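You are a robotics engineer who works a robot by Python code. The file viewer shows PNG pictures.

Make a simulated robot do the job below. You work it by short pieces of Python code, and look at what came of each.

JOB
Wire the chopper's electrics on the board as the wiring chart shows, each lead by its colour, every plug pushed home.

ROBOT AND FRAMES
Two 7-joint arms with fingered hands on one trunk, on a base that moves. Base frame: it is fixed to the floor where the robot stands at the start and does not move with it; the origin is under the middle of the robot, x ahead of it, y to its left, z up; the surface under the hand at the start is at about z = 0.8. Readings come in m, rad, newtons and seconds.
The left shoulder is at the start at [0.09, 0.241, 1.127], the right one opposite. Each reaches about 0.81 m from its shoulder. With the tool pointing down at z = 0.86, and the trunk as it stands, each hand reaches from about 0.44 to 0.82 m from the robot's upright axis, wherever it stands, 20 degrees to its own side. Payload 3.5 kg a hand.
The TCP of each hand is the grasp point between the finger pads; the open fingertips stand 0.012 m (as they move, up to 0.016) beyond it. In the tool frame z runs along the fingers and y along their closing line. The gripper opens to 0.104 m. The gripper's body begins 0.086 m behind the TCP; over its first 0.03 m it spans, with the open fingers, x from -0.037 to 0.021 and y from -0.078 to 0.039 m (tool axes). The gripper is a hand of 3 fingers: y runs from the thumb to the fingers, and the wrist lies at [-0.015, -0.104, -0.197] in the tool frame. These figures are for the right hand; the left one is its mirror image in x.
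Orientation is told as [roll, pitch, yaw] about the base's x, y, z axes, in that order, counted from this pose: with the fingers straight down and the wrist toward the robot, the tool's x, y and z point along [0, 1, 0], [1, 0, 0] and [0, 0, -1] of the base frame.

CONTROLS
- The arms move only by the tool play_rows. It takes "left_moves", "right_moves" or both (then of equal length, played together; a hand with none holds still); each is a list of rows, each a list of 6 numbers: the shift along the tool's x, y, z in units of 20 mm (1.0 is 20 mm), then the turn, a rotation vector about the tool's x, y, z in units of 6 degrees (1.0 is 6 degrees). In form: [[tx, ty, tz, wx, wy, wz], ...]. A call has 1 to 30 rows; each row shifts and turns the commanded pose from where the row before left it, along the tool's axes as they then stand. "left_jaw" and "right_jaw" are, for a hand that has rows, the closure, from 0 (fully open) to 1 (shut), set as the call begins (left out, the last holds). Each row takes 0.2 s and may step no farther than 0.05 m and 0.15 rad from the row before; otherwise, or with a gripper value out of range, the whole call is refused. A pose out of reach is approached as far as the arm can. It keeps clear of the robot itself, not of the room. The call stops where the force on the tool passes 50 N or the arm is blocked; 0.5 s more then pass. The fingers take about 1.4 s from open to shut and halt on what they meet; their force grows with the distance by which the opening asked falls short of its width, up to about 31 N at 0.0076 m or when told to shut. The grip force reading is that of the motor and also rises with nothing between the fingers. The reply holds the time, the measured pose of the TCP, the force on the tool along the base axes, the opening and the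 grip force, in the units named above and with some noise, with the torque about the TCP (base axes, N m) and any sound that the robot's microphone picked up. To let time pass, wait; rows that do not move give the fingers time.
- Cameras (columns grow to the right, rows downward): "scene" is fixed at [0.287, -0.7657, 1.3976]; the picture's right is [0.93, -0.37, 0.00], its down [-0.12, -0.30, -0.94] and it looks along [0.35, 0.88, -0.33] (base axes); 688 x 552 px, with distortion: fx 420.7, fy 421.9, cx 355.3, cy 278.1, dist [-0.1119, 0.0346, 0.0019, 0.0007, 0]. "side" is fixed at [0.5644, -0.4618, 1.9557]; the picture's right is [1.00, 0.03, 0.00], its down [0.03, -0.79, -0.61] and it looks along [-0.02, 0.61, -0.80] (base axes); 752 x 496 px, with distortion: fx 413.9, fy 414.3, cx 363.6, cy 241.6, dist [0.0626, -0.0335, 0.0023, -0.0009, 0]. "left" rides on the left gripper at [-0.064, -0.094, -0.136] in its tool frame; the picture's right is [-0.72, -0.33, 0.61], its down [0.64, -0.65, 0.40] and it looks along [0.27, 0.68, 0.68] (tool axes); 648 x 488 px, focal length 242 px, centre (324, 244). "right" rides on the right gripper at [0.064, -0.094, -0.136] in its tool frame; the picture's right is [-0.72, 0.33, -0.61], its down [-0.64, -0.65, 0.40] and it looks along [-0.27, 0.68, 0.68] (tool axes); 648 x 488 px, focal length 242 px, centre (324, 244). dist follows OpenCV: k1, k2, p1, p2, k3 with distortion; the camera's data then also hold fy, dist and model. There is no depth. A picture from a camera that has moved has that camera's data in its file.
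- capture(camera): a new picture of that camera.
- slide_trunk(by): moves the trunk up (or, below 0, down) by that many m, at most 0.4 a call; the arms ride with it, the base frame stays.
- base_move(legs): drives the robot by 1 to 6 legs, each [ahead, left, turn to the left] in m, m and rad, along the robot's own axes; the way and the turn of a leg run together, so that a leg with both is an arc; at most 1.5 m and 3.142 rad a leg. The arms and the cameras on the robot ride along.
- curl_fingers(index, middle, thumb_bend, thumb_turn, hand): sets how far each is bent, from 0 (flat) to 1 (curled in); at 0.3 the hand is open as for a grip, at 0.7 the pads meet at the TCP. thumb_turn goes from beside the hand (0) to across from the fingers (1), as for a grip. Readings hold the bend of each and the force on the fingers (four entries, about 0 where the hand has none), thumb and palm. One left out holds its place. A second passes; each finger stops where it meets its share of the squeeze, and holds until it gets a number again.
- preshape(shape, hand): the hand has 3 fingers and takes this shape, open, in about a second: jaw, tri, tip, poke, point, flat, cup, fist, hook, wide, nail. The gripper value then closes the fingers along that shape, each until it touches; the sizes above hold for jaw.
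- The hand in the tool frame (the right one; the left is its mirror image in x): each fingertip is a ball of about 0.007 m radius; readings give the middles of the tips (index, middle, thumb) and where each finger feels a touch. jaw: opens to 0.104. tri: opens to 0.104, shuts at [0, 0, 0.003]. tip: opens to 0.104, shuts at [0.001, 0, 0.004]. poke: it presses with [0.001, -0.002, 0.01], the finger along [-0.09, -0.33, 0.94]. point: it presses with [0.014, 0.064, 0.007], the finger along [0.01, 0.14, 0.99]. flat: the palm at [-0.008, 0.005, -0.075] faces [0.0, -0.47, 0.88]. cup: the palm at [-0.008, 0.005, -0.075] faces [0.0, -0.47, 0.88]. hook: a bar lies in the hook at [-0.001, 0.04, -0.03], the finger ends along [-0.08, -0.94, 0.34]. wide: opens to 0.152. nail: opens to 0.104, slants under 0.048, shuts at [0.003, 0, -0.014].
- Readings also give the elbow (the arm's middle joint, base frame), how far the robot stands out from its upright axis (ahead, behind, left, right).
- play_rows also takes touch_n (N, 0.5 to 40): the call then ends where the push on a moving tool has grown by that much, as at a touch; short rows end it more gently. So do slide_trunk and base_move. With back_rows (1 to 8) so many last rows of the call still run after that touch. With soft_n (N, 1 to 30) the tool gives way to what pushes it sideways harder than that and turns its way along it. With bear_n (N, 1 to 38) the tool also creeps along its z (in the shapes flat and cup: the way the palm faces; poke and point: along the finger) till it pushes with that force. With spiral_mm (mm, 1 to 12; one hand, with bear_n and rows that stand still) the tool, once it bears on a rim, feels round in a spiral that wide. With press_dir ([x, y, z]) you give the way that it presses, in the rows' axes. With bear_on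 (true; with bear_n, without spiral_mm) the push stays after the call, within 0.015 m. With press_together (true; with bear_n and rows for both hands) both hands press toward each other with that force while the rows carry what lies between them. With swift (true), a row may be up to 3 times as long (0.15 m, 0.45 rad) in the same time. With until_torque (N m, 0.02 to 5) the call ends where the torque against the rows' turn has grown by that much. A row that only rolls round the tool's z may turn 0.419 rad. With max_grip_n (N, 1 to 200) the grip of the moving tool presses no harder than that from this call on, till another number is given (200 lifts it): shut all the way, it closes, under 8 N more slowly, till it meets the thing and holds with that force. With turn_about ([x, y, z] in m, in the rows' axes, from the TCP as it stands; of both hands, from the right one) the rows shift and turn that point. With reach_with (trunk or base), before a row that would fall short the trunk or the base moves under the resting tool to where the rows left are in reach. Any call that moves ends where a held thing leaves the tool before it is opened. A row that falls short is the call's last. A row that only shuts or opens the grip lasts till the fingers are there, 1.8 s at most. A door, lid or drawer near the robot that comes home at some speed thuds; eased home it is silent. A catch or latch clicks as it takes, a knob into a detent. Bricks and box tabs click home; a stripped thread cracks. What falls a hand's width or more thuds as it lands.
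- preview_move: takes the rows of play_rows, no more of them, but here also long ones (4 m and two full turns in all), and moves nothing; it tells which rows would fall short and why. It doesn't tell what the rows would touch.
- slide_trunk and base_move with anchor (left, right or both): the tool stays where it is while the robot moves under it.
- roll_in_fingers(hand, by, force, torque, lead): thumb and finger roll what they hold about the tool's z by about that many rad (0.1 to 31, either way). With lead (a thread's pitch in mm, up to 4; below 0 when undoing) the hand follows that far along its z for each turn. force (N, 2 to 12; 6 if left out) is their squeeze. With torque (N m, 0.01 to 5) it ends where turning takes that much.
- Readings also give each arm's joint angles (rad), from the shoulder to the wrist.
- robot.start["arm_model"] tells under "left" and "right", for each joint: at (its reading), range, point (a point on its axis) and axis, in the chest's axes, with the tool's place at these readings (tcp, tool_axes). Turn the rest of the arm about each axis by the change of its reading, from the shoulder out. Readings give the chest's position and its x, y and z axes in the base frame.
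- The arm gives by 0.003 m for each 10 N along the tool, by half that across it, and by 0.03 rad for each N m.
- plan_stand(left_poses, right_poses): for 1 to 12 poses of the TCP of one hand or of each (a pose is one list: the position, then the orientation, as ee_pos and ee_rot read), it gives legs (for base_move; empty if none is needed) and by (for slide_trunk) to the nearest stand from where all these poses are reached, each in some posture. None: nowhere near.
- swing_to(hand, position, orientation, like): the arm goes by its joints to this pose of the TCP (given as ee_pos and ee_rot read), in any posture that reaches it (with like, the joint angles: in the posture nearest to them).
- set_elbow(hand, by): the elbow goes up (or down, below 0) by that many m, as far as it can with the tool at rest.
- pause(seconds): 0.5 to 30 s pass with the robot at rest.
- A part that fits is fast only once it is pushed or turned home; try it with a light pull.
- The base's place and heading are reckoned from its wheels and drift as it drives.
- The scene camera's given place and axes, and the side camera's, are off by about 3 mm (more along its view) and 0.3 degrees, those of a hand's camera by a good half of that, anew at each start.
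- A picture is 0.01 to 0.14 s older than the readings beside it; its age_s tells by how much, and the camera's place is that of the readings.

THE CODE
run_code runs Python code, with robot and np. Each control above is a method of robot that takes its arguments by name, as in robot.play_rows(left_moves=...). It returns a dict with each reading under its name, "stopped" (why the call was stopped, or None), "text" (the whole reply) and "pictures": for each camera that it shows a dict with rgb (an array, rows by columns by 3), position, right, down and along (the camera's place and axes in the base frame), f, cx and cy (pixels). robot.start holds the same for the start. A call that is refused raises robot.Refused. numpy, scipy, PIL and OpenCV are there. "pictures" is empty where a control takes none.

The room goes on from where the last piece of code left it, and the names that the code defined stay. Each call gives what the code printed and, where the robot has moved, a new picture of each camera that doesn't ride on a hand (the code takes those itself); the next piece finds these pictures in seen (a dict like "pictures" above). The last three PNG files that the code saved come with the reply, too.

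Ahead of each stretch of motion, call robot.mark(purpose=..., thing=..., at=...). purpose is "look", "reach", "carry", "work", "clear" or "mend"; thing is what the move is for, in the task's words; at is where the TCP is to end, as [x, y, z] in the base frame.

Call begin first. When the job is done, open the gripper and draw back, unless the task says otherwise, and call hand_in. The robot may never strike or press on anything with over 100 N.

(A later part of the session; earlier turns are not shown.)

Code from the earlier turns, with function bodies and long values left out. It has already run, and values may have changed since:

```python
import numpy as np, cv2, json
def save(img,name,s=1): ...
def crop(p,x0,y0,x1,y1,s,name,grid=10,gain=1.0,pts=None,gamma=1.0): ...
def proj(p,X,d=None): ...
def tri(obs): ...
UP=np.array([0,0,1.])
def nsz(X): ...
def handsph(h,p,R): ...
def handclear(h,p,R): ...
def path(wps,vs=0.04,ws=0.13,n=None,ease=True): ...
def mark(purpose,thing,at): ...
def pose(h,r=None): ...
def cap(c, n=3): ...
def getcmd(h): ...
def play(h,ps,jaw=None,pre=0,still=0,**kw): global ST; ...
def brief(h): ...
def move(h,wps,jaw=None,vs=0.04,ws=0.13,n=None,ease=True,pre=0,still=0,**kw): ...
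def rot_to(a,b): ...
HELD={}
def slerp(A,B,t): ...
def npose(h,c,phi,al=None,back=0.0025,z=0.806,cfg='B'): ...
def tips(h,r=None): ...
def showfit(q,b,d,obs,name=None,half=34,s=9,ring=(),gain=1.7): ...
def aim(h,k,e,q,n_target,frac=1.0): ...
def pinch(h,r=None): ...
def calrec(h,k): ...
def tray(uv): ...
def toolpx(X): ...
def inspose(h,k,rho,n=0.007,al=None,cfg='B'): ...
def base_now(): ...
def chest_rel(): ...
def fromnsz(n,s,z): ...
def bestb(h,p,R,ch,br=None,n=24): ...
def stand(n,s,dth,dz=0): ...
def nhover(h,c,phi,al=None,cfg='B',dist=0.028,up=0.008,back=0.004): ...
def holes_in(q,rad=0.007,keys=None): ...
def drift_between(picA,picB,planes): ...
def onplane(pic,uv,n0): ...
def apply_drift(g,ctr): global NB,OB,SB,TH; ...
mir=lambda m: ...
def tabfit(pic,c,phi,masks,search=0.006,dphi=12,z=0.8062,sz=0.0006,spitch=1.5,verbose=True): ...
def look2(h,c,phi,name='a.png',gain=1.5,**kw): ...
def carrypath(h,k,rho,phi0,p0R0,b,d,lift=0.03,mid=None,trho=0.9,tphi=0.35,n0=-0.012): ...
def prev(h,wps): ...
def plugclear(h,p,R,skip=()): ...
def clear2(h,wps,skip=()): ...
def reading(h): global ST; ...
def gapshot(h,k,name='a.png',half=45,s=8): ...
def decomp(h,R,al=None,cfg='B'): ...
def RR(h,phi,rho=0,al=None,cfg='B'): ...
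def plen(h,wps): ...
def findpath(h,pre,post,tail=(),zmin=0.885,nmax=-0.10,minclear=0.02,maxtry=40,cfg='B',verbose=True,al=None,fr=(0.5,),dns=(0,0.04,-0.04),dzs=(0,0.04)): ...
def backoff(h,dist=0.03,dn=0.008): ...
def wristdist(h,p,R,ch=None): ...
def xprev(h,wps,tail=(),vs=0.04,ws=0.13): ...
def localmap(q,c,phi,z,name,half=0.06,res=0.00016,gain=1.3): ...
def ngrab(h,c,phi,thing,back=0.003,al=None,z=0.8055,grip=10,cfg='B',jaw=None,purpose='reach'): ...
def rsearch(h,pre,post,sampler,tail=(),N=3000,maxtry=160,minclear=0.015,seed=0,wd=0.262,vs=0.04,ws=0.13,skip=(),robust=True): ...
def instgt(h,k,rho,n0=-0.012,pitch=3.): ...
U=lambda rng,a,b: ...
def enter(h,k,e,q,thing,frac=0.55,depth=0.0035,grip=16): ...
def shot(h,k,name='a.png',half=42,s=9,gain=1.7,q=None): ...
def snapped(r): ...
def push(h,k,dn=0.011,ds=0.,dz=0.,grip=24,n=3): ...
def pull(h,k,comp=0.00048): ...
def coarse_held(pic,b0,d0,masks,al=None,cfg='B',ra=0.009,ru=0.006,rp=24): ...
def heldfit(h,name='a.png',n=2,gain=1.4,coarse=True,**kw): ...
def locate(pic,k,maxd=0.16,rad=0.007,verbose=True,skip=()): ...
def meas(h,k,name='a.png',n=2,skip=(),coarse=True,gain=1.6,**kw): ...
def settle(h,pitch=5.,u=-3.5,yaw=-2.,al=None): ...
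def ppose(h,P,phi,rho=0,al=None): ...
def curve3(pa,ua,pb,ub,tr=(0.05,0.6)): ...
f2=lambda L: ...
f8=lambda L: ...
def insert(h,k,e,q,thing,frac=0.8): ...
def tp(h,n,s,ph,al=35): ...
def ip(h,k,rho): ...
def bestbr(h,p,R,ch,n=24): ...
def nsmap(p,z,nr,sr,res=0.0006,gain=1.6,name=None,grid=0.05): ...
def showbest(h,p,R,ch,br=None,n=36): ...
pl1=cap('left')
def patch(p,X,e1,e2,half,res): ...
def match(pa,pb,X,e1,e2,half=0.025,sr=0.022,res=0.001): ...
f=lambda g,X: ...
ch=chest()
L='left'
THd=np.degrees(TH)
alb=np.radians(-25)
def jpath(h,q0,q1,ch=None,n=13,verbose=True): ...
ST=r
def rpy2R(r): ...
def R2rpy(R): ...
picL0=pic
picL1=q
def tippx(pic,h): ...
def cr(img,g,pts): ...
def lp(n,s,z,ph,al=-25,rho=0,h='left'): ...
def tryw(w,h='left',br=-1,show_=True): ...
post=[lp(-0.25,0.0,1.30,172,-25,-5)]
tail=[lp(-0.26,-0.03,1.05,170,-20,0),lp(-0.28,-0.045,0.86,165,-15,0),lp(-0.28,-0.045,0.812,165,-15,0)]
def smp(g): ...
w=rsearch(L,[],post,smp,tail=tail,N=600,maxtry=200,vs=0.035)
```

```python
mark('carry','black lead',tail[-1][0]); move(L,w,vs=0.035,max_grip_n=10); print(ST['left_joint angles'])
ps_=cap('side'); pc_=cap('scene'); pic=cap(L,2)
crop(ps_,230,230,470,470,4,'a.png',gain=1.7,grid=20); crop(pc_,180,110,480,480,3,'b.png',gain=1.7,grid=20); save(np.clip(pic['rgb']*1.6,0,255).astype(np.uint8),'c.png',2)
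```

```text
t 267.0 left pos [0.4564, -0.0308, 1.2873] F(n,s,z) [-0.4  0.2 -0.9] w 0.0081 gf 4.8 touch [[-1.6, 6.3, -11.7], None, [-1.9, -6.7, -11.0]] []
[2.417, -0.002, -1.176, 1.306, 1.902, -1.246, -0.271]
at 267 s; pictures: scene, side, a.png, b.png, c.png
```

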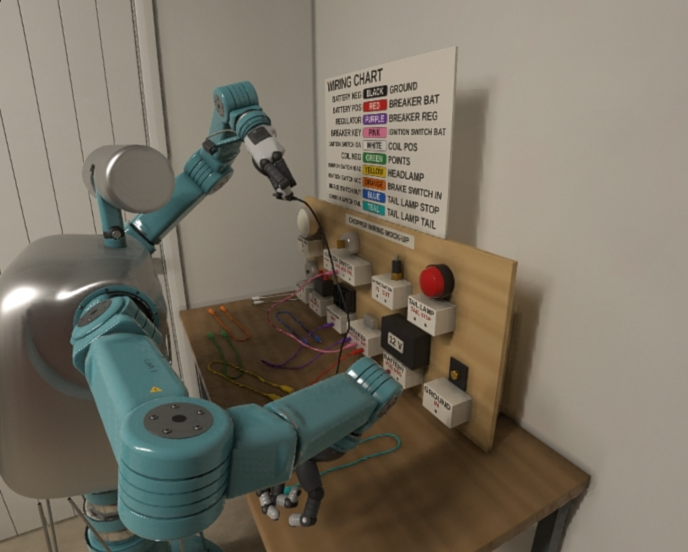

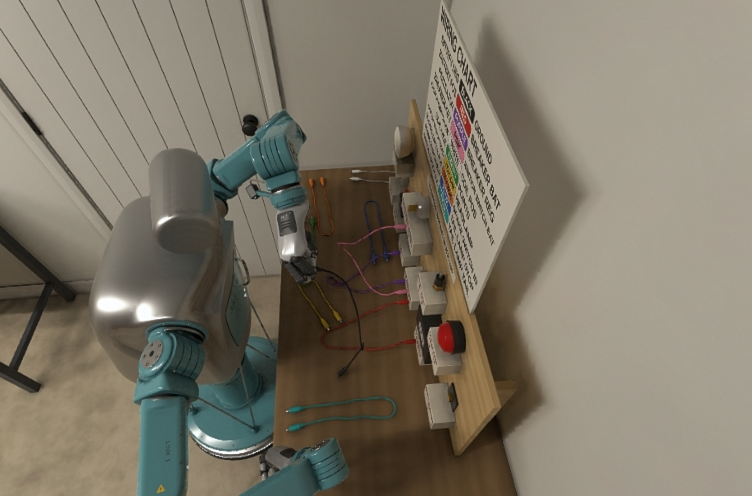

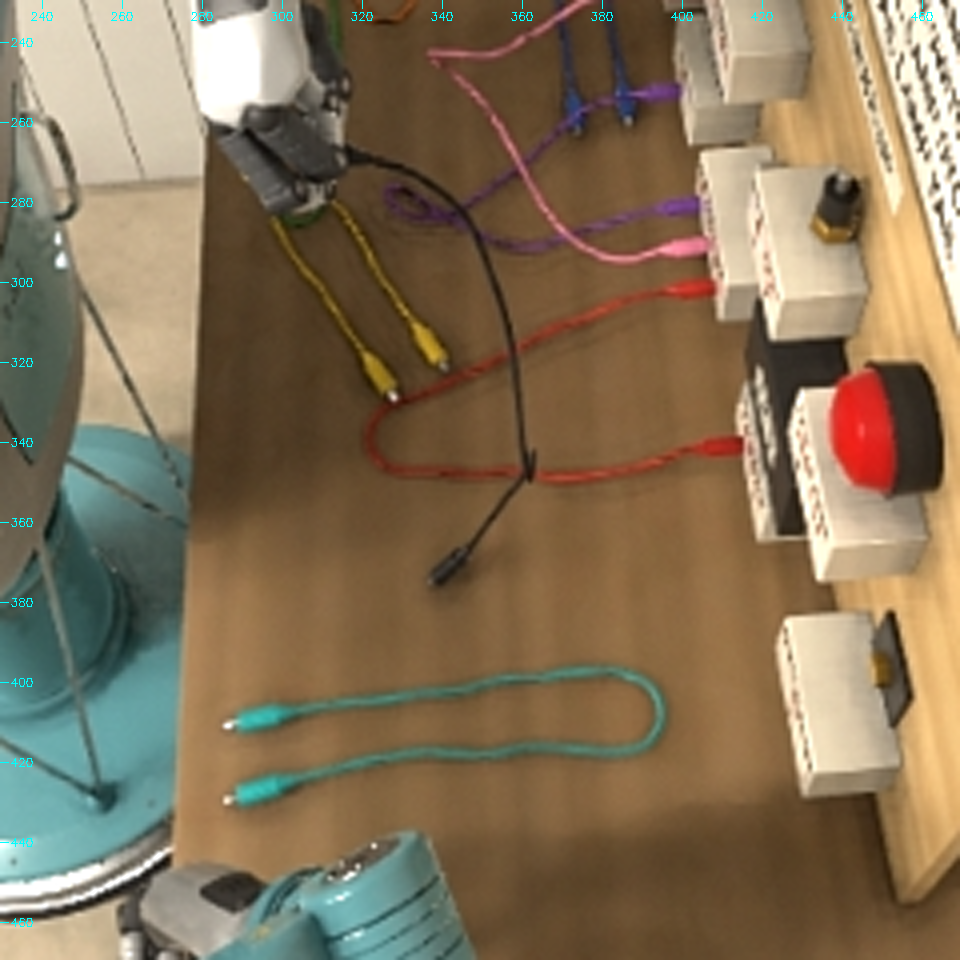

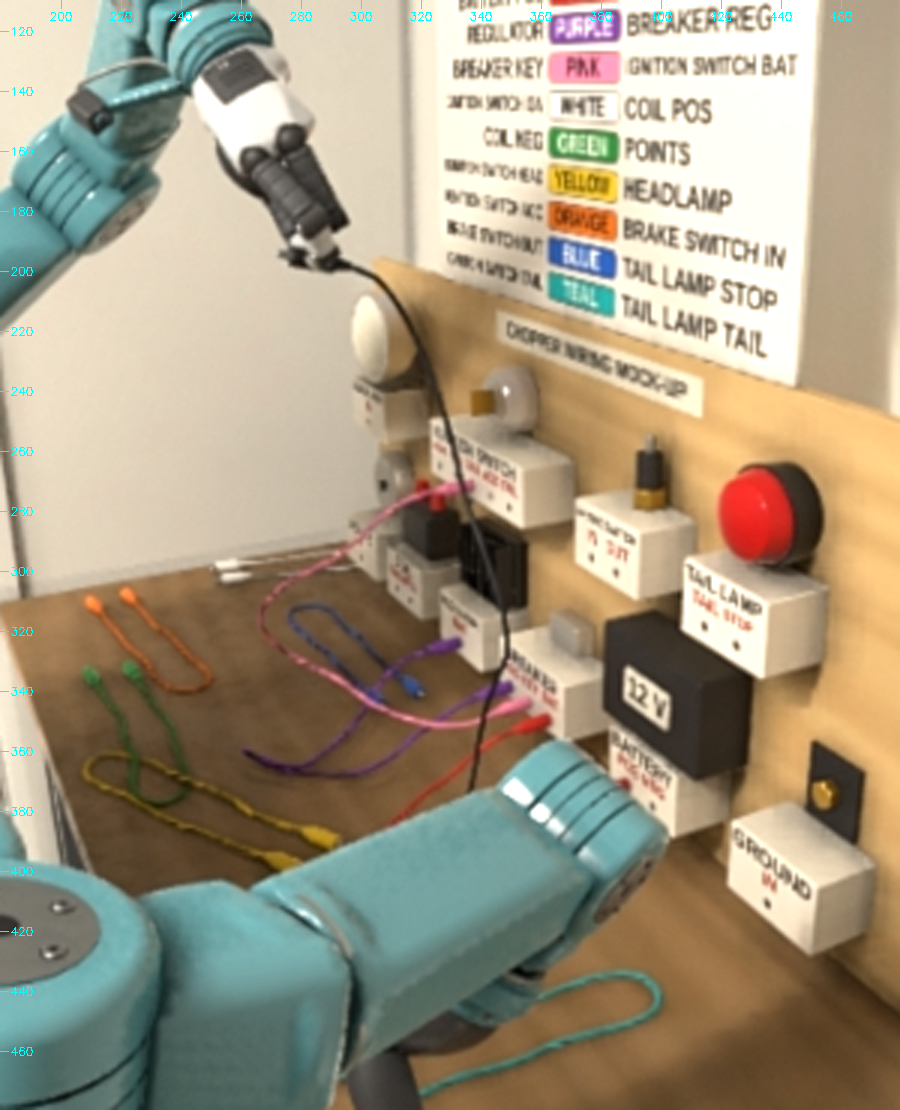

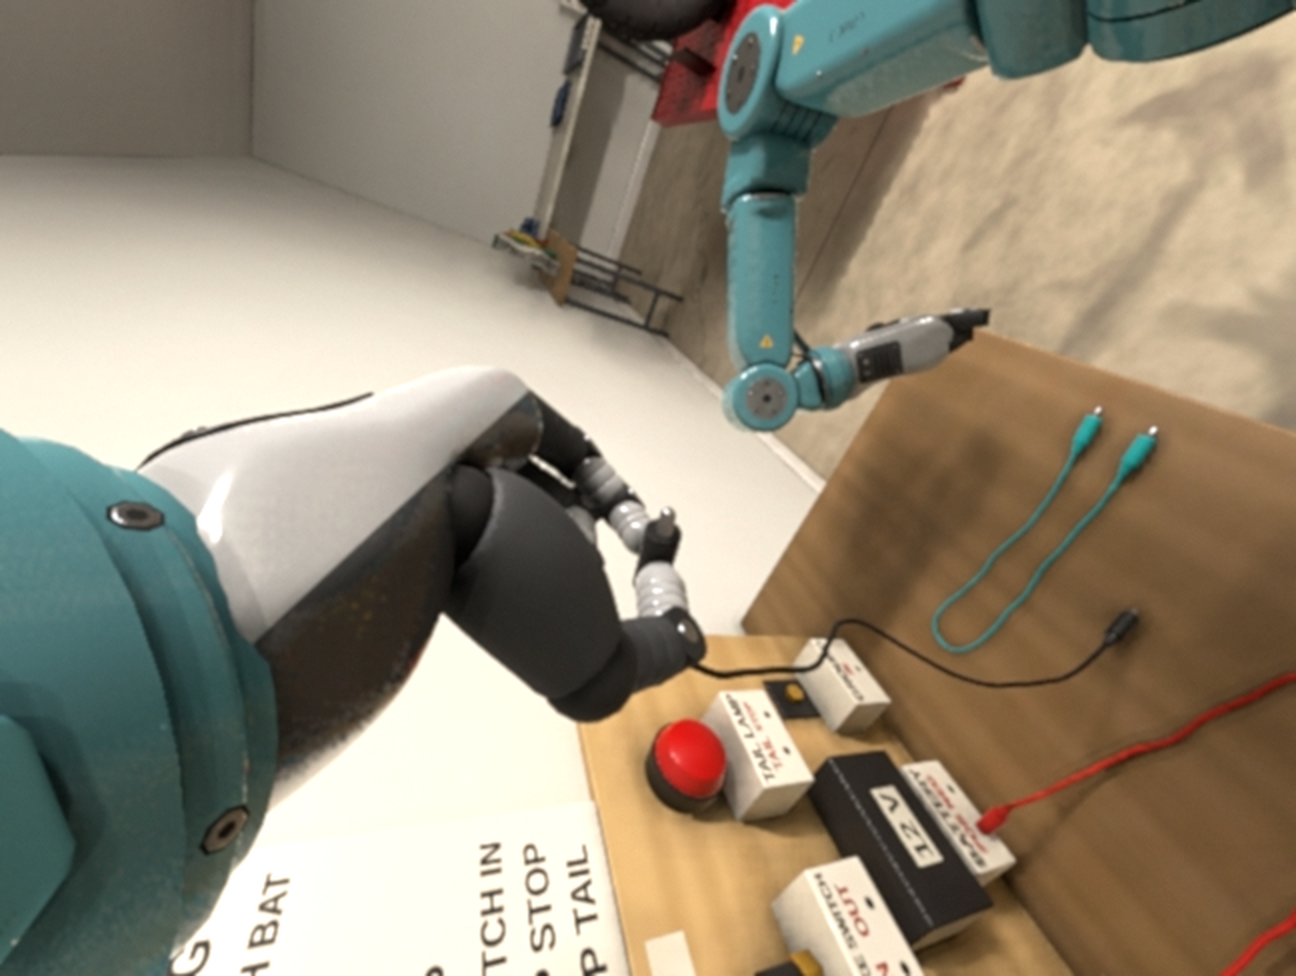

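```python
for nm,ob in (('twin',[(ps_,(341.6,371)),(pic,(561,313.5))]),('tip',[(ps_,(337.8,374.8)),(pic,(567.5,306.5))]),('kink',[(pc_,(349,326)),(pic,(424,310.5))]),('kink2',[(ps_,(361.5,348)),(pic,(424,310.5))])):
    t=tri(ob); print(nm,nsz(t).round(3),[ (proj(p_,t)[0]-uv).round(1) for p_,uv in ob])
print(nsz(pose(L)[0]))
```

```text
twin [[-0.21  -0.024  0.82 ]] [array([ 0.1, -0.1]), array([ 0.1, -0.2])]
tip [[-0.222 -0.028  0.806]] [array([-0.1,  0. ]), array([-0. ,  0.1])]
kink [[-0.156 -0.073  1.06 ]] [array([ 2.1, -1.7]), array([ 3. , -1.5])]
kink2 [[-0.158 -0.069  1.072]] [array([ 0.2, -0.1]), array([ 0.1, -0.3])]
[[-0.23884882 -0.00325062  1.28807168]]
at 267 s; pictures: none, as the robot has not moved
```

```python
heldfit(L,al=alb,gain=1.5,name='c.png')
w=[lp(-0.262,-0.02,1.15,172,-22,0),lp(-0.29,-0.04,1.0,170,-18,0),lp(-0.312,-0.048,0.87,168,-14,0),lp(-0.315,-0.048,0.816,168,-14,0)]
if tryw(w) and xprev(L,w,vs=0.03)[0]:
    b,d=HELD[L]; print('ball z',(w[-1][0]+w[-1][1]@b)[2],'pitch',np.degrees(np.arcsin((w[-1][1]@d)[2])))
    mark('carry','black lead',w[-1][0]); move(L,w,vs=0.03,max_grip_n=10); print(ST['left_joint angles'])
    ps_=cap('side'); pic=cap(L,2)
    nsmap(ps_,0.805,(-0.42,0.08),(-0.35,0.25),res=0.0006,gain=1.7,name='a.png'); save(np.clip(pic['rgb']*1.4,0,255).astype(np.uint8),'b.png',2)
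```

```text
ball [-20.8   1.  -24.1] yaw 4.4 (prior 1.3) pitch 10.0 lever 19.8 u -2.3 dy 0.4 n 35 mad 0.42 
True every row is in reach 11
    [-0.25 -0.02  1.14] 0.38 q[2.2, -0.0, -1.4, 1.7, 1.7, -1.1, -0.0] elb[-0.28, 0.36, 1.27] hc253
    [-0.28 -0.04  0.99] 0.33 q[1.9, -0.1, -1.5, 1.8, 1.3, -1.0, 0.2] elb[-0.25, 0.34, 1.18] hc195
    [-0.31 -0.05  0.86] 0.30 q[1.5, -0.1, -1.6, 1.8, 1.0, -1.0, 0.1] elb[-0.26, 0.33, 1.04] hc65
    [-0.31 -0.05  0.8 ] 0.31 q[1.2, -0.1, -1.6, 1.7, 0.8, -1.1, -0.1] elb[-0.29, 0.34, 0.97] hc11
ball z 0.8214125608397989 pitch 20.926309029518883
t 271.3 left pos [0.3956, -0.086, 0.8036] F(n,s,z) [-0.4 -0.1 -0.6] w 0.0083 gf 5.0 touch [[-0.5, 6.0, -10.9], None, [-0.7, -6.8, -11.1]] []
[1.279, -0.099, -1.609, 1.709, 0.845, -1.005, -0.002]
at 271 s; pictures: scene, side, c.png, a.png, b.png
```

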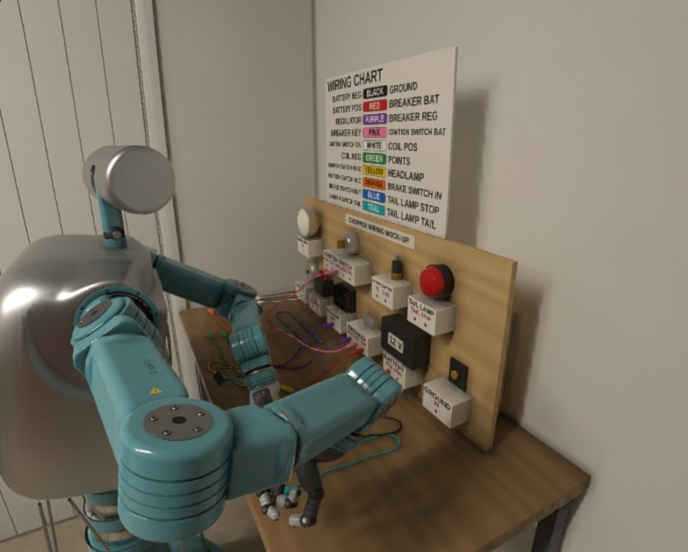

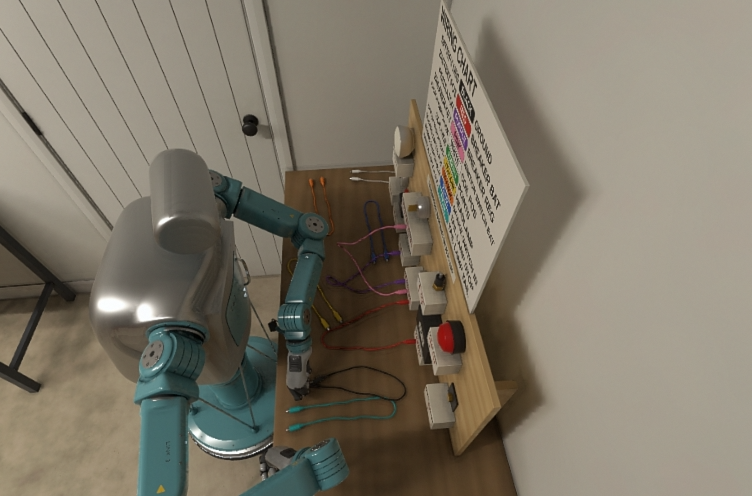

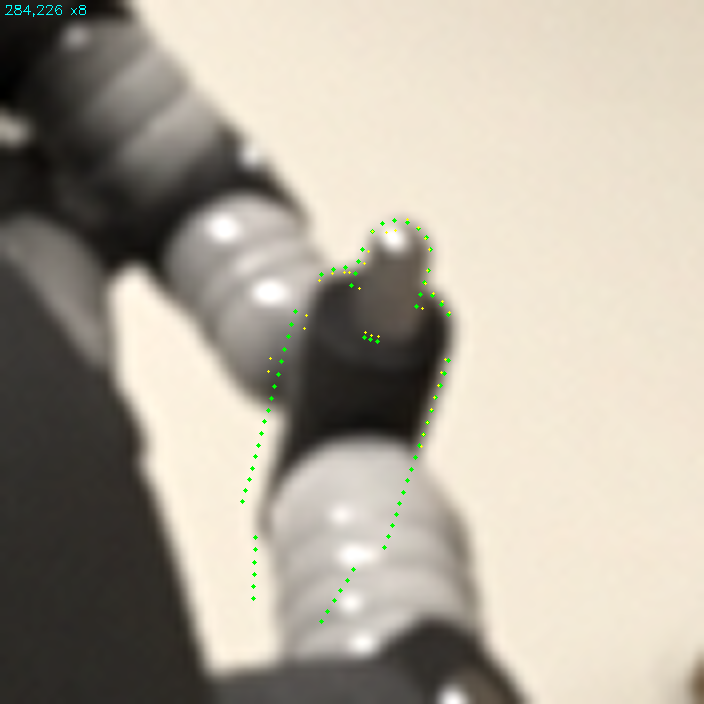

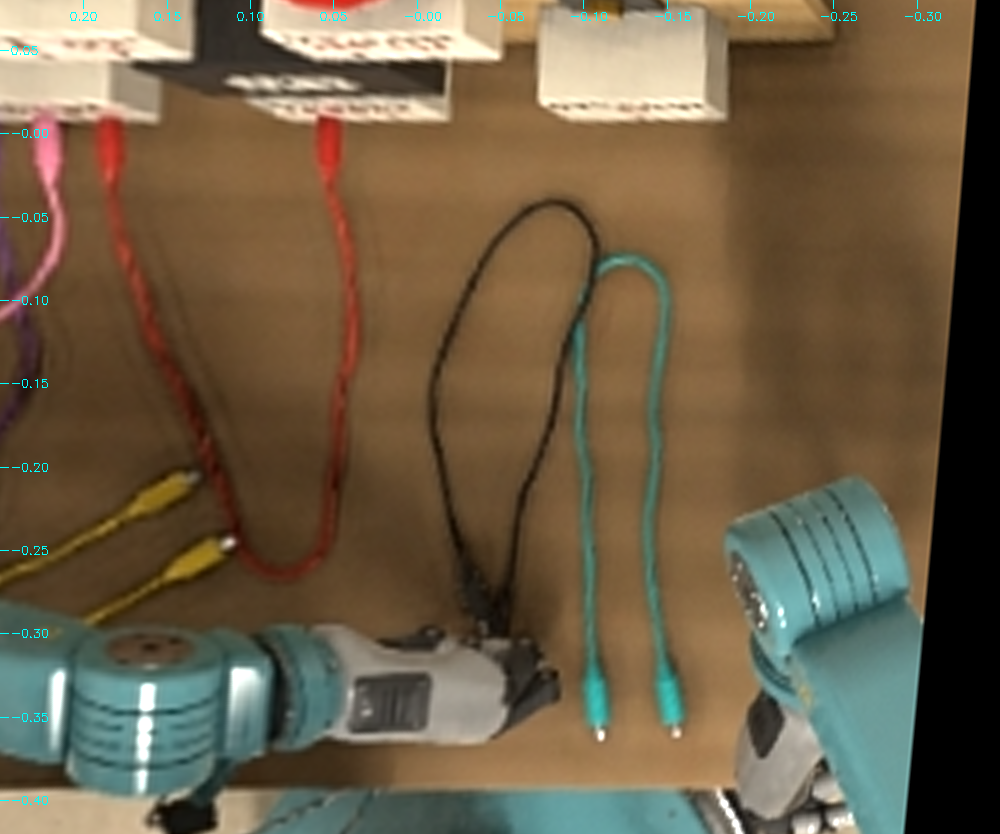

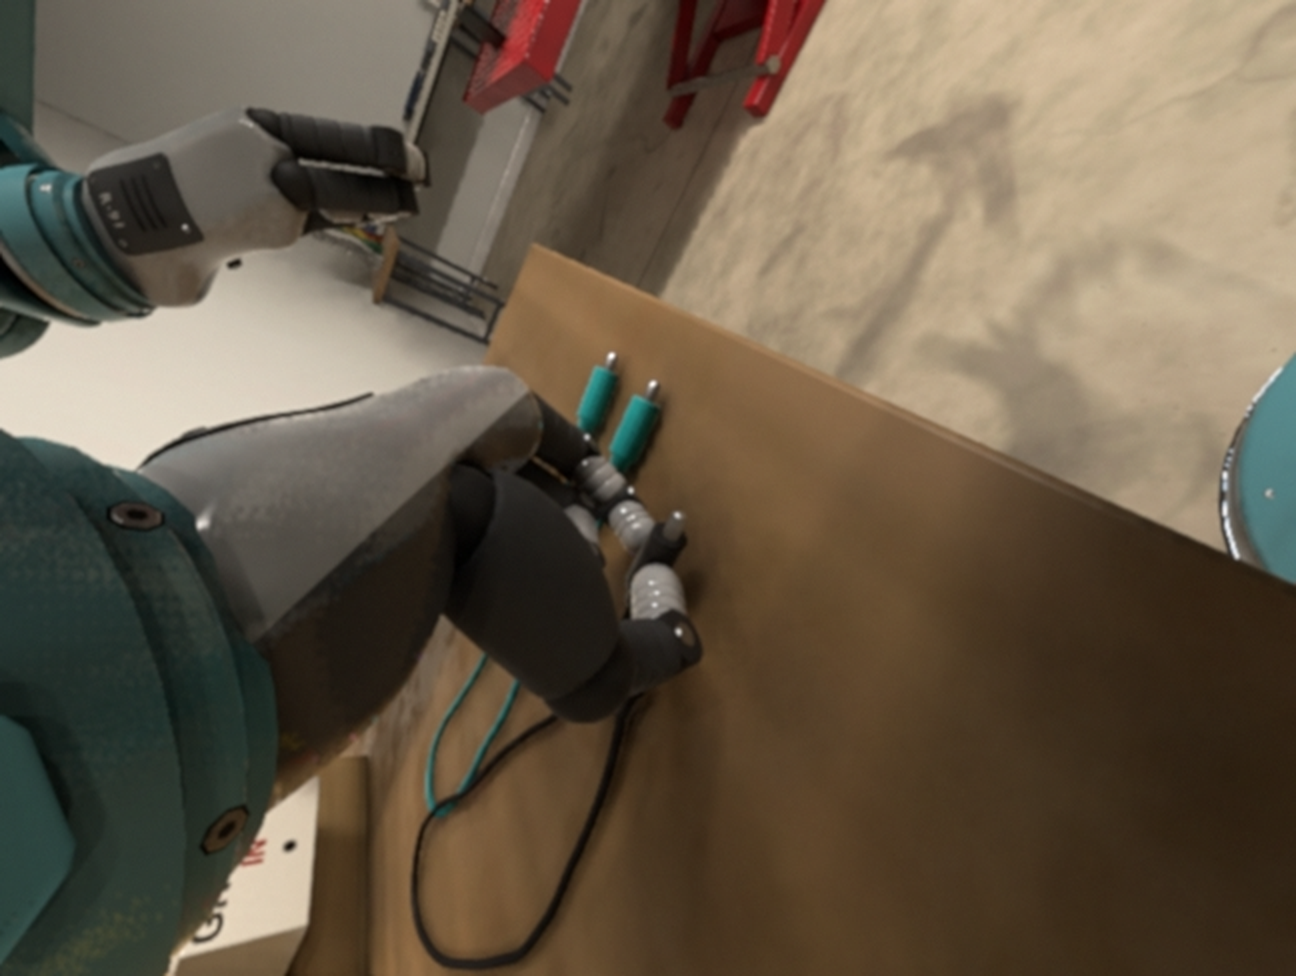

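```python
w=[lp(-0.333,-0.072,0.8125,172,-15,0)]
print(tryw(w),clear2(L,w)); b,d=HELD[L]; print('ball z',(w[-1][0]+w[-1][1]@b)[2],'tail z',(w[-1][0]+w[-1][1]@(b-0.033*d))[2])
# the way on to the blue plug
cbl=fromnsz(-0.078,0.358,0.806); 
for al_ in(35,):
  for nm,c_,ph_ in(('blue1',cbl,-90),('blue2',fromnsz(-0.034,0.358,0.806),-90)):
    x=npose(L,c_,ph_+THd,np.radians(al_)); print(nm,'+',showbest(L,*x,ch,1),'| -',showbest(L,*x,ch,-1))
nsmap(ps_,0.805,(-0.25,0.05),(0.2,0.66),res=0.0005,gain=2.0,name='a.png')
```

```text
True every row is in reach 1
    [-0.33 -0.07  0.8 ] 0.21 q[1.3, -0.2, -1.7, 1.7, 0.7, -1.0, 0.2] elb[-0.29, 0.31, 0.99] hc8
True [(11, 99), (9, 99), (8, 99), (7, 99)]
ball z 0.8175588125914489 tail z 0.806310195515747
blue1 + 0.67 q[1.4, 1.0, -1.7, 1.8, -2.2, 0.3, -1.9] elb[-0.38, 0.64, 1.06] hc1 | - 0.73 q[0.7, 0.9, -0.8, 1.8, 1.0, -0.7, 0.8] elb[-0.43, 0.62, 0.97] hc1
blue2 + 0.72 q[1.4, 0.9, -1.7, 1.6, -1.9, 0.3, -2.2] elb[-0.35, 0.62, 1.06] hc-6 | - 0.72 q[1.4, 0.9, -1.7, 1.6, 1.3, -0.3, 0.9] elb[-0.35, 0.62, 1.06] hc-6
at 271 s; pictures: scene, side, a.png
```

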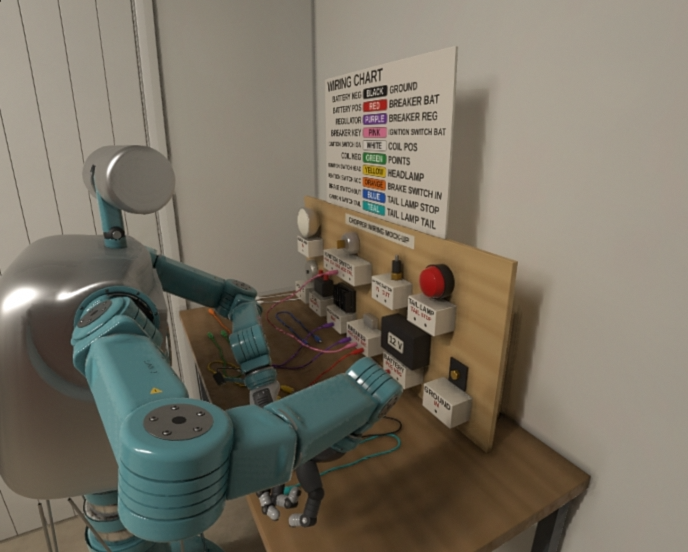

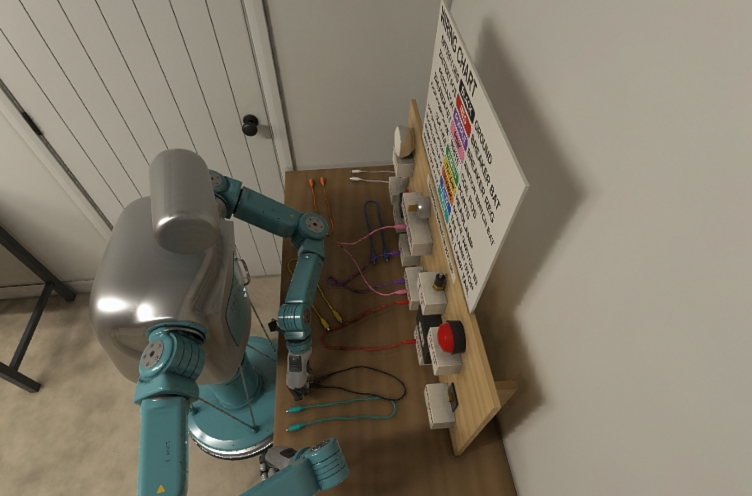

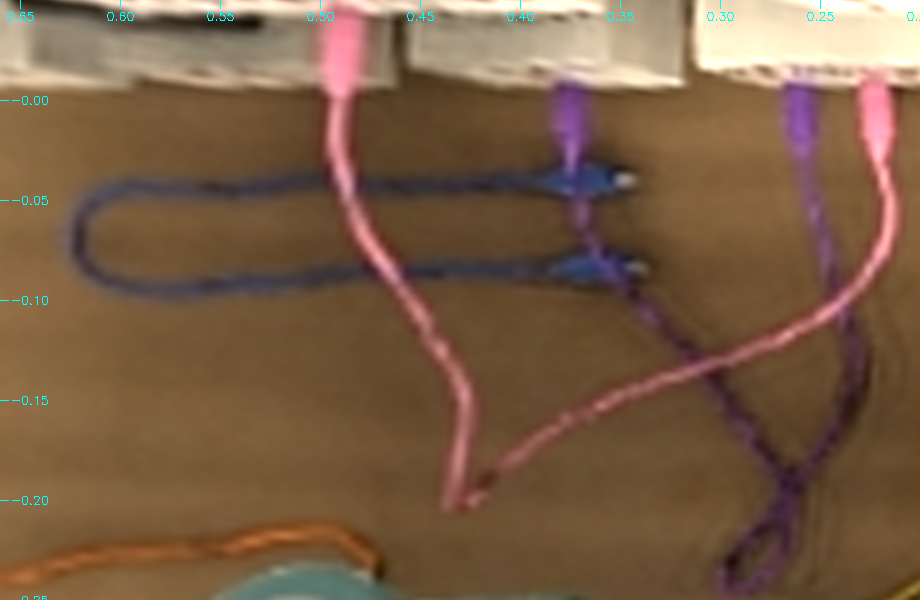

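```python
picH=picL0
crop(picL1,230,0,330,150,6,'c.png',gain=1.8,grid=10)
crop(pl1,400,130,560,280,6,'a.png',gain=1.6,grid=10)
crop(ps_,320,215,420,305,9,'b.png',gain=2.0,grid=10)
```

```text
at 271 s; pictures: c.png, a.png, b.png
```

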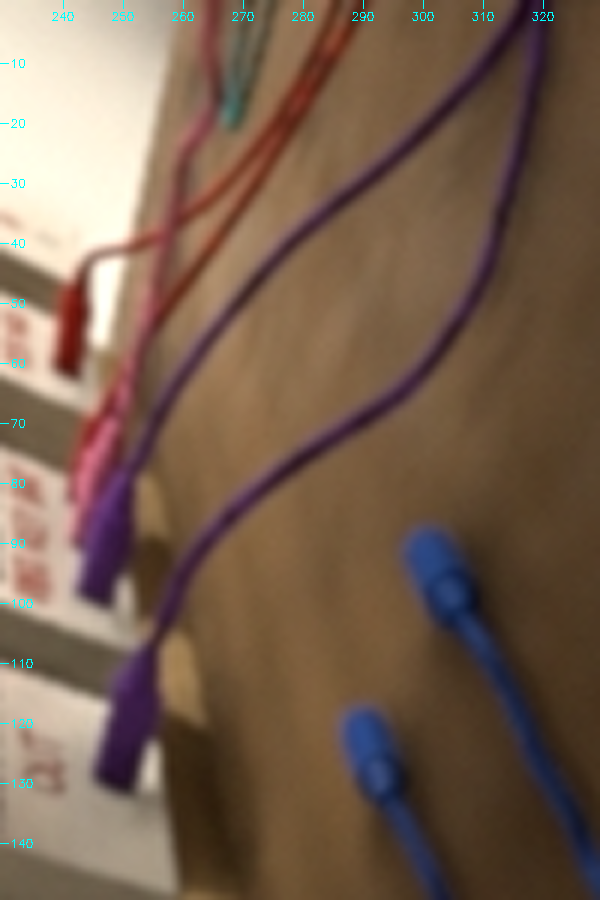

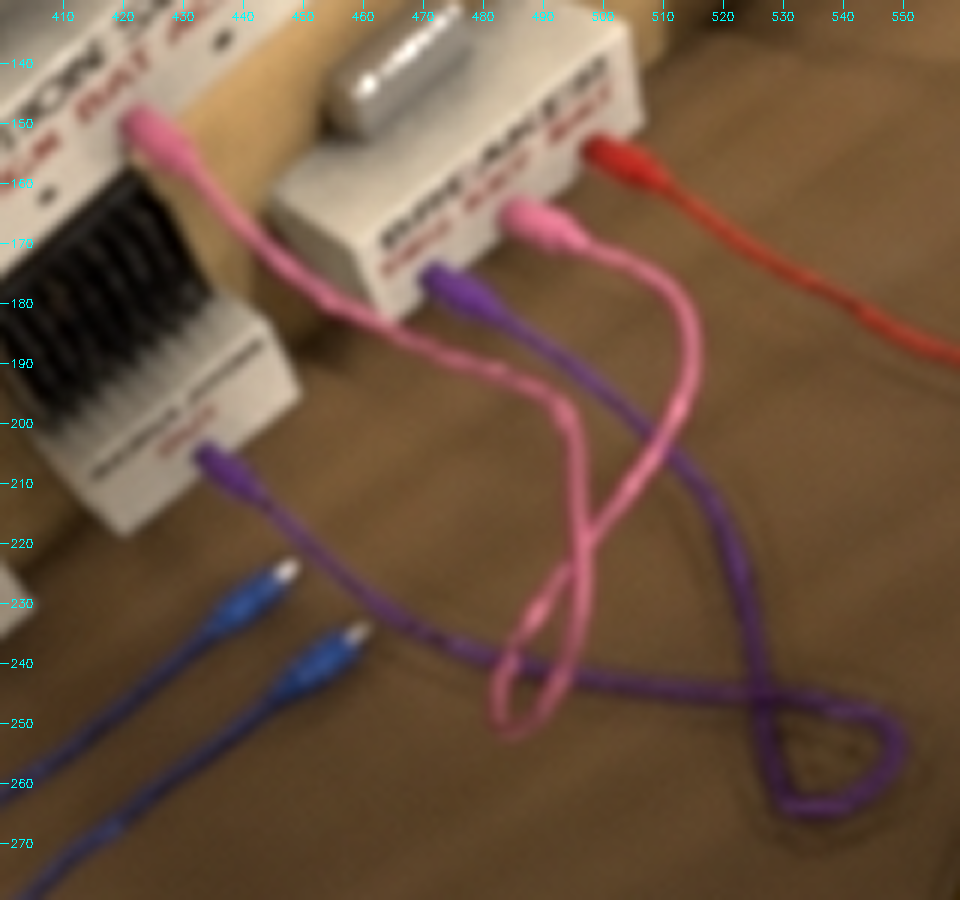

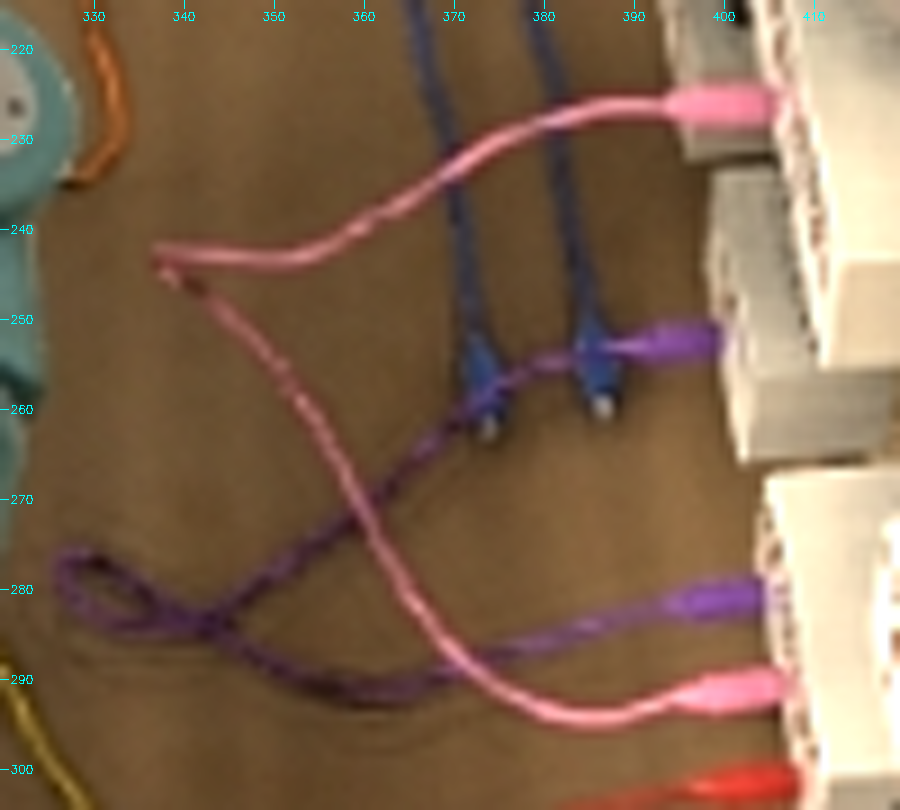

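```python
def dens(u,n=3):
    u=np.array(u,float); return np.vstack([a+(b-a)*np.linspace(0,1,n,endpoint=False)[:,None] for a,b in zip(u[:-1],u[1:])]+[u[-1:]])
up_side=[(393,226),(386,226.3),(378,229),(370,233),(361,239),(354,243),(346,243),(337,242)]
up_l=[(432,160),(440,169),(452,178),(465,184),(478,190),(490,194),(495,200),(496.5,215),(497,230),(493,245),(486,251)]
lo_side=[(337.5,244),(344,249),(352,258),(359,270),(365,281),(372,290),(380,293.5),(388,294),(394,292)]
lo_l=[(486,251),(482.5,246),(486,236),(494,224),(503,213),(511,202),(515,190),(513,179),(506,173),(497,170)]
pk=np.vstack([curve3(ps_,dens(up_side,2),pl1,up_l,tr=(1.1,1.7)),curve3(ps_,dens(lo_side,2),pl1,lo_l,tr=(1.1,1.7))])
pu=curve3(ps_,dens([(388,253),(380,255),(372,260),(360,271),(350,279),(342,284)],2),pl1,[(443,212),(452,222),(462,231),(474,237),(490,241),(510,244),(527,245.5)],tr=(1.1,1.7))
print(nsz(pk).round(3).tolist()); print(nsz(pu).round(3).tolist())
CAB={'pink':dens(pk,3),'purple':dens(pu,3)}
def cabclear(h,p,R,keys=None):
    X,r=handsph(h,p,R); return {k:int(1e3*(np.linalg.norm(X[:,None]-C[None],axis=2)-r[:,None]-0.002).min()) for k,C in CAB.items() if keys is None or k in keys}
cbl=fromnsz(-0.083,0.365,0.806)
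for bk in(0.003,):
    for rho in(0,15):
        x=ppose(L,cbl,-90+THd,rho); print(rho,cabclear(L,*x),handclear(L,*x))
x=nhover(L,cbl,-90+THd,up=0.012); print(cabclear(L,*x),handclear(L,*x))
```

```text
[[-0.037, 0.304, 1.036], [-0.047, 0.304, 1.036], [-0.057, 0.306, 1.035], [-0.068, 0.306, 1.029], [-0.08, 0.305, 1.025], [-0.091, 0.304, 1.019], [-0.103, 0.301, 1.015], [-0.117, 0.296, 1.008], [-0.13, 0.291, 1.002], [-0.141, 0.288, 0.998], [-0.151, 0.284, 0.995], [-0.163, 0.285, 0.994], [-0.174, 0.293, 0.986], [-0.187, 0.304, 0.975], [-0.201, 0.344, 0.926], [-0.2, 0.343, 0.918], [-0.191, 0.34, 0.907], [-0.181, 0.278, 0.977], [-0.171, 0.256, 0.984], [-0.157, 0.319, 0.87], [-0.149, 0.282, 0.889], [-0.139, 0.269, 0.874], [-0.133, 0.23, 0.901], [-0.124, 0.228, 0.873], [-0.112, 0.239, 0.827], [-0.1, 0.239, 0.797], [-0.093, 0.195, 0.86], [-0.082, 0.186, 0.862], [-0.07, 0.184, 0.864], [-0.058, 0.182, 0.864], [-0.049, 0.184, 0.865], [-0.039, 0.186, 0.865]]
[[-0.04, 0.331, 0.867], [-0.053, 0.331, 0.862], [-0.065, 0.332, 0.857], [-0.078, 0.331, 0.846], [-0.092, 0.329, 0.836], [-0.112, 0.32, 0.82], [-0.133, 0.306, 0.811], [-0.151, 0.294, 0.808], [-0.168, 0.281, 0.806], [-0.182, 0.271, 0.808], [-0.195, 0.262, 0.81]]
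0 {'pink': 21, 'purple': 37} 0.0007353955669184356
15 {'pink': 53, 'purple': 34} -0.00515393590967466
{'pink': 54, 'purple': 45} 0.035671652807010186
at 271 s; pictures: none, as the robot has not moved
```

```python
def cabmin(h,wps,A=None):
    ps=path([A or getcmd(h)]+wps,ease=False); return min(min(cabclear(h,*x).values()) for x in ps)
sd=lp(-0.333,-0.072,0.8125,172,-15,0)
hvb=nhover(L,cbl,-90+THd,up=0.012)
wl=[lp(-0.328,-0.062,0.87,175,-12,0),lp(-0.30,0.15,0.98,-170,0,0),lp(-0.26,0.40,0.98,-135,18,0),lp(-0.13,0.46,0.91,-100,32,0),hvb]
print(prev(L,[sd]+wl+[npose(L,cbl,-90+THd)]),cabmin(L,[sd]+wl),clear2(L,[sd]+wl))
if prev(L,[sd]+wl)[0] and cabmin(L,[sd]+wl)>15:
    mark('carry','black lead',sd[0]); move(L,[sd],n=3,max_grip_n=10)
    mark('clear','black lead',wl[0][0]); ps=path([getcmd(L)]+wl); play(L,ps[:4],jaw=0.8,pre=2); brief(L)
    mark('reach','blue lead',hvb[0]); play(L,ps[3:]); brief(L); print(ST['left_joint angles'])
    ps_=cap('side'); nsmap(ps_,0.805,(-0.42,0.08),(-0.35,0.25),res=0.0006,gain=1.7,name='b.png')
    cbl2,phl2,q=look2(L,cbl,-90+THd,gain=1.8,search=0.008); print(nsz(cbl2),phl2-THd)
```

```text
(True, 'every row is in reach', 22) 45 [(11, 99), (8, 99), (21, 99), (59, 99), (93, 99), (118, 99), (138, 99), (154, 99), (166, 99), (174, 99), (175, 99), (175, 99), (175, 99), (175, 99), (175, 99), (175, 99), (175, 99), (171, 99), (161, 99), (145, 99), (117, 99), (91, 99), (63, 99), (47, 78), (40, 53), (35, 42)]
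t 272.3 left pos [0.3787, -0.112, 0.7999] F(n,s,z) [ 0.2 -0.1  0.3] w 0.0083 gf 4.6 touch [[-1.4, 5.9, -10.3], None, [-0.7, -7.0, -11.0]] []
t 274.6 left pos [0.3833, -0.0829, 0.8829] F(n,s,z) [0.3 0.2 0. ] w 0.022 gf 0.1 touch None []
t 279.3 left pos [0.5699, 0.3654, 0.8266] F(n,s,z) [-0.2 -0.6  0.5] w 0.022 gf 0.1 touch None []
[1.08, 1.114, -1.201, 1.813, 1.199, -0.538, 0.904]
plug [0.57   0.3478 0.8063] phi -82.3 pitch 0.0 n 41 mad 0.35
[[-0.08402047  0.35965452  0.80625614]] -88.90592604524011
at 279 s; pictures: scene, side, b.png, a.png
```

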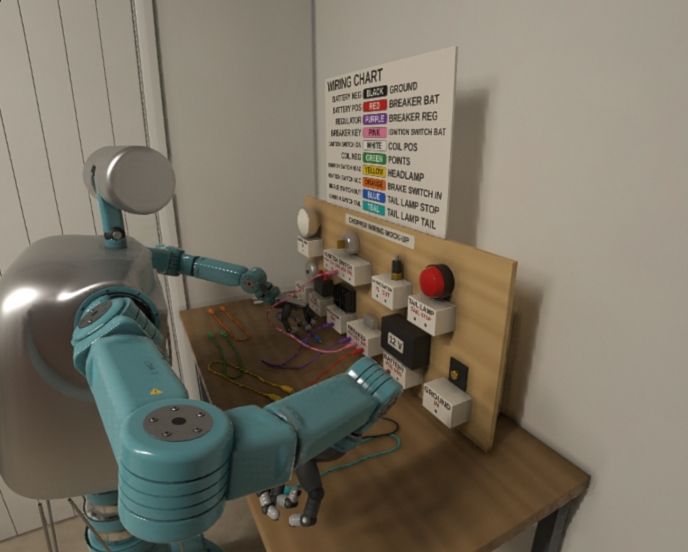

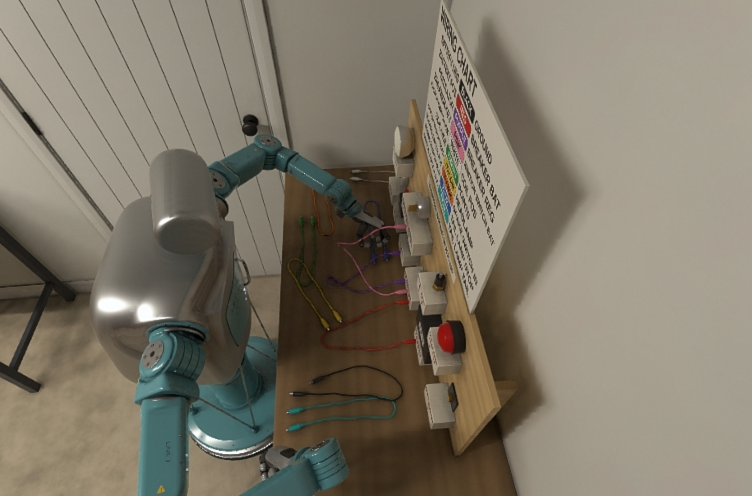

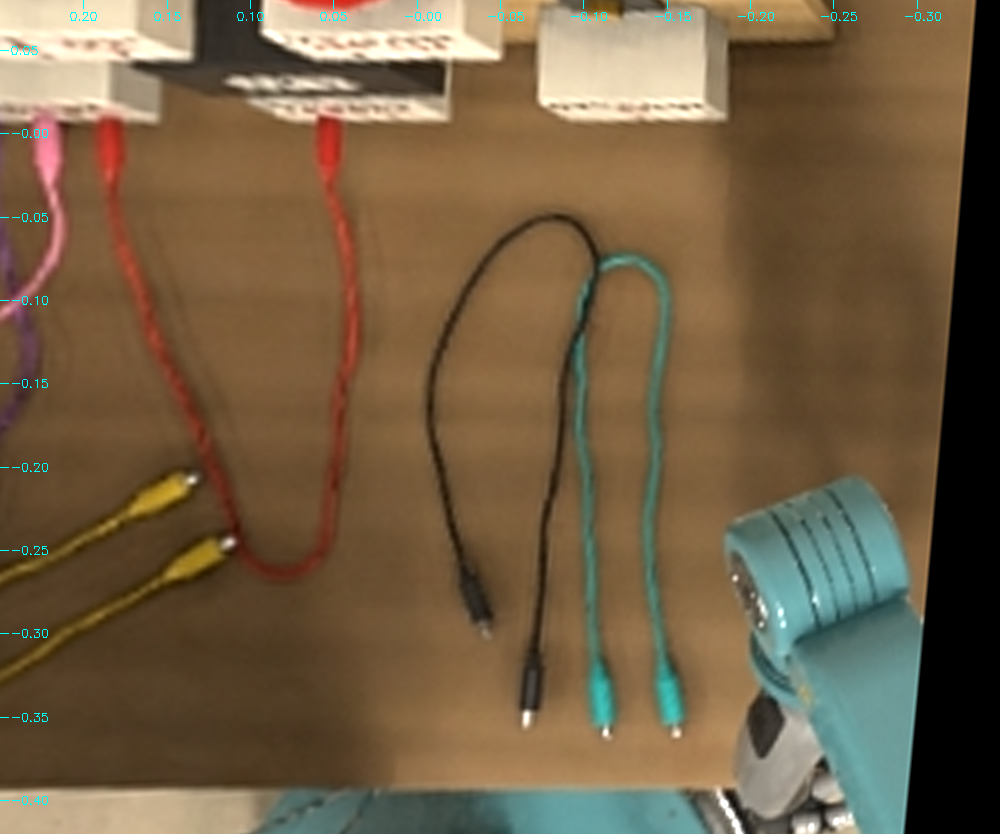

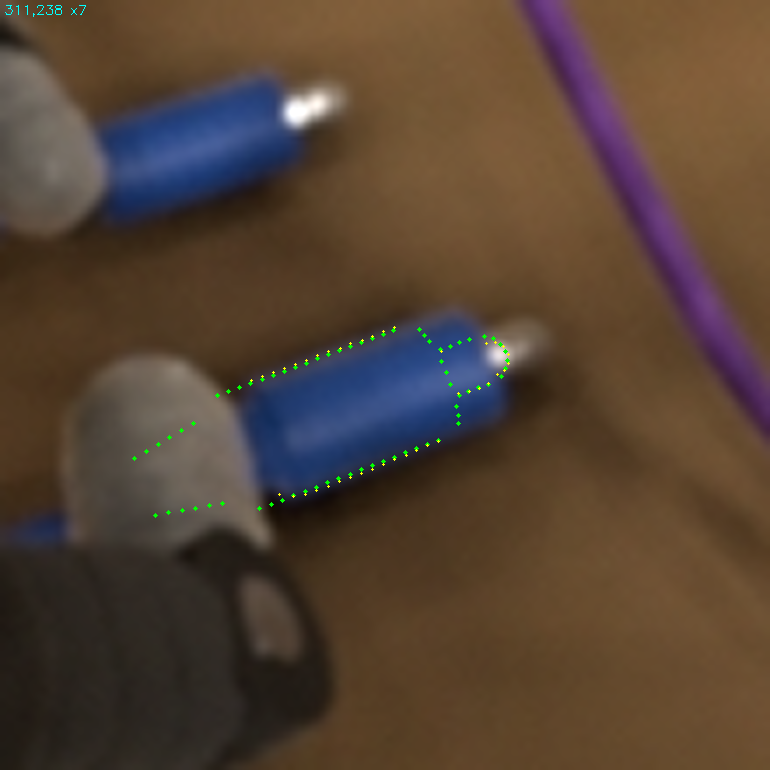

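```python
Rr='right'; ck=fromnsz(-0.278,-0.035,0.806); phk=-160+THd
hv=nhover(Rr,ck,phk,up=0.012); w=[(0.35*getcmd(Rr)[0]+0.65*hv[0]+0.025*UP,slerp(getcmd(Rr)[1],hv[1],0.7)),hv]
ok=prev(Rr,w+[npose(Rr,ck,phk)]); print(ok,clear2(Rr,w))
if ok[0]:
    mark('reach','black lead',hv[0]); move(Rr,w,jaw=0.8); print(ST['right_joint angles'])
    ck2,phk2,q=look2(Rr,ck,phk,gain=1.6,search=0.009); print(nsz(ck2),phk2-THd)
    save(np.clip(q['rgb']*1.2,0,255).astype(np.uint8),'b.png',2)
```

```text
(True, 'every row is in reach', 8) [(99, 99), (99, 99), (99, 99), (97, 99), (94, 99), (90, 99), (84, 99), (74, 99), (59, 99), (43, 99), (35, 99)]
t 281.8 right pos [0.4356, -0.0605, 0.8279] F(n,s,z) [0.  0.1 0.1] w 0.021 gf 0.0 touch None []
[1.749, 0.668, -2.051, 1.536, -0.686, 1.349, 1.97]
plug [ 0.4202 -0.0714  0.8062] phi -153.5 pitch 0.0 n 52 mad 0.24
[[-0.2813738  -0.03935393  0.80616298]] -160.19231590547187
at 282 s; pictures: scene, side, a.png, b.png
```

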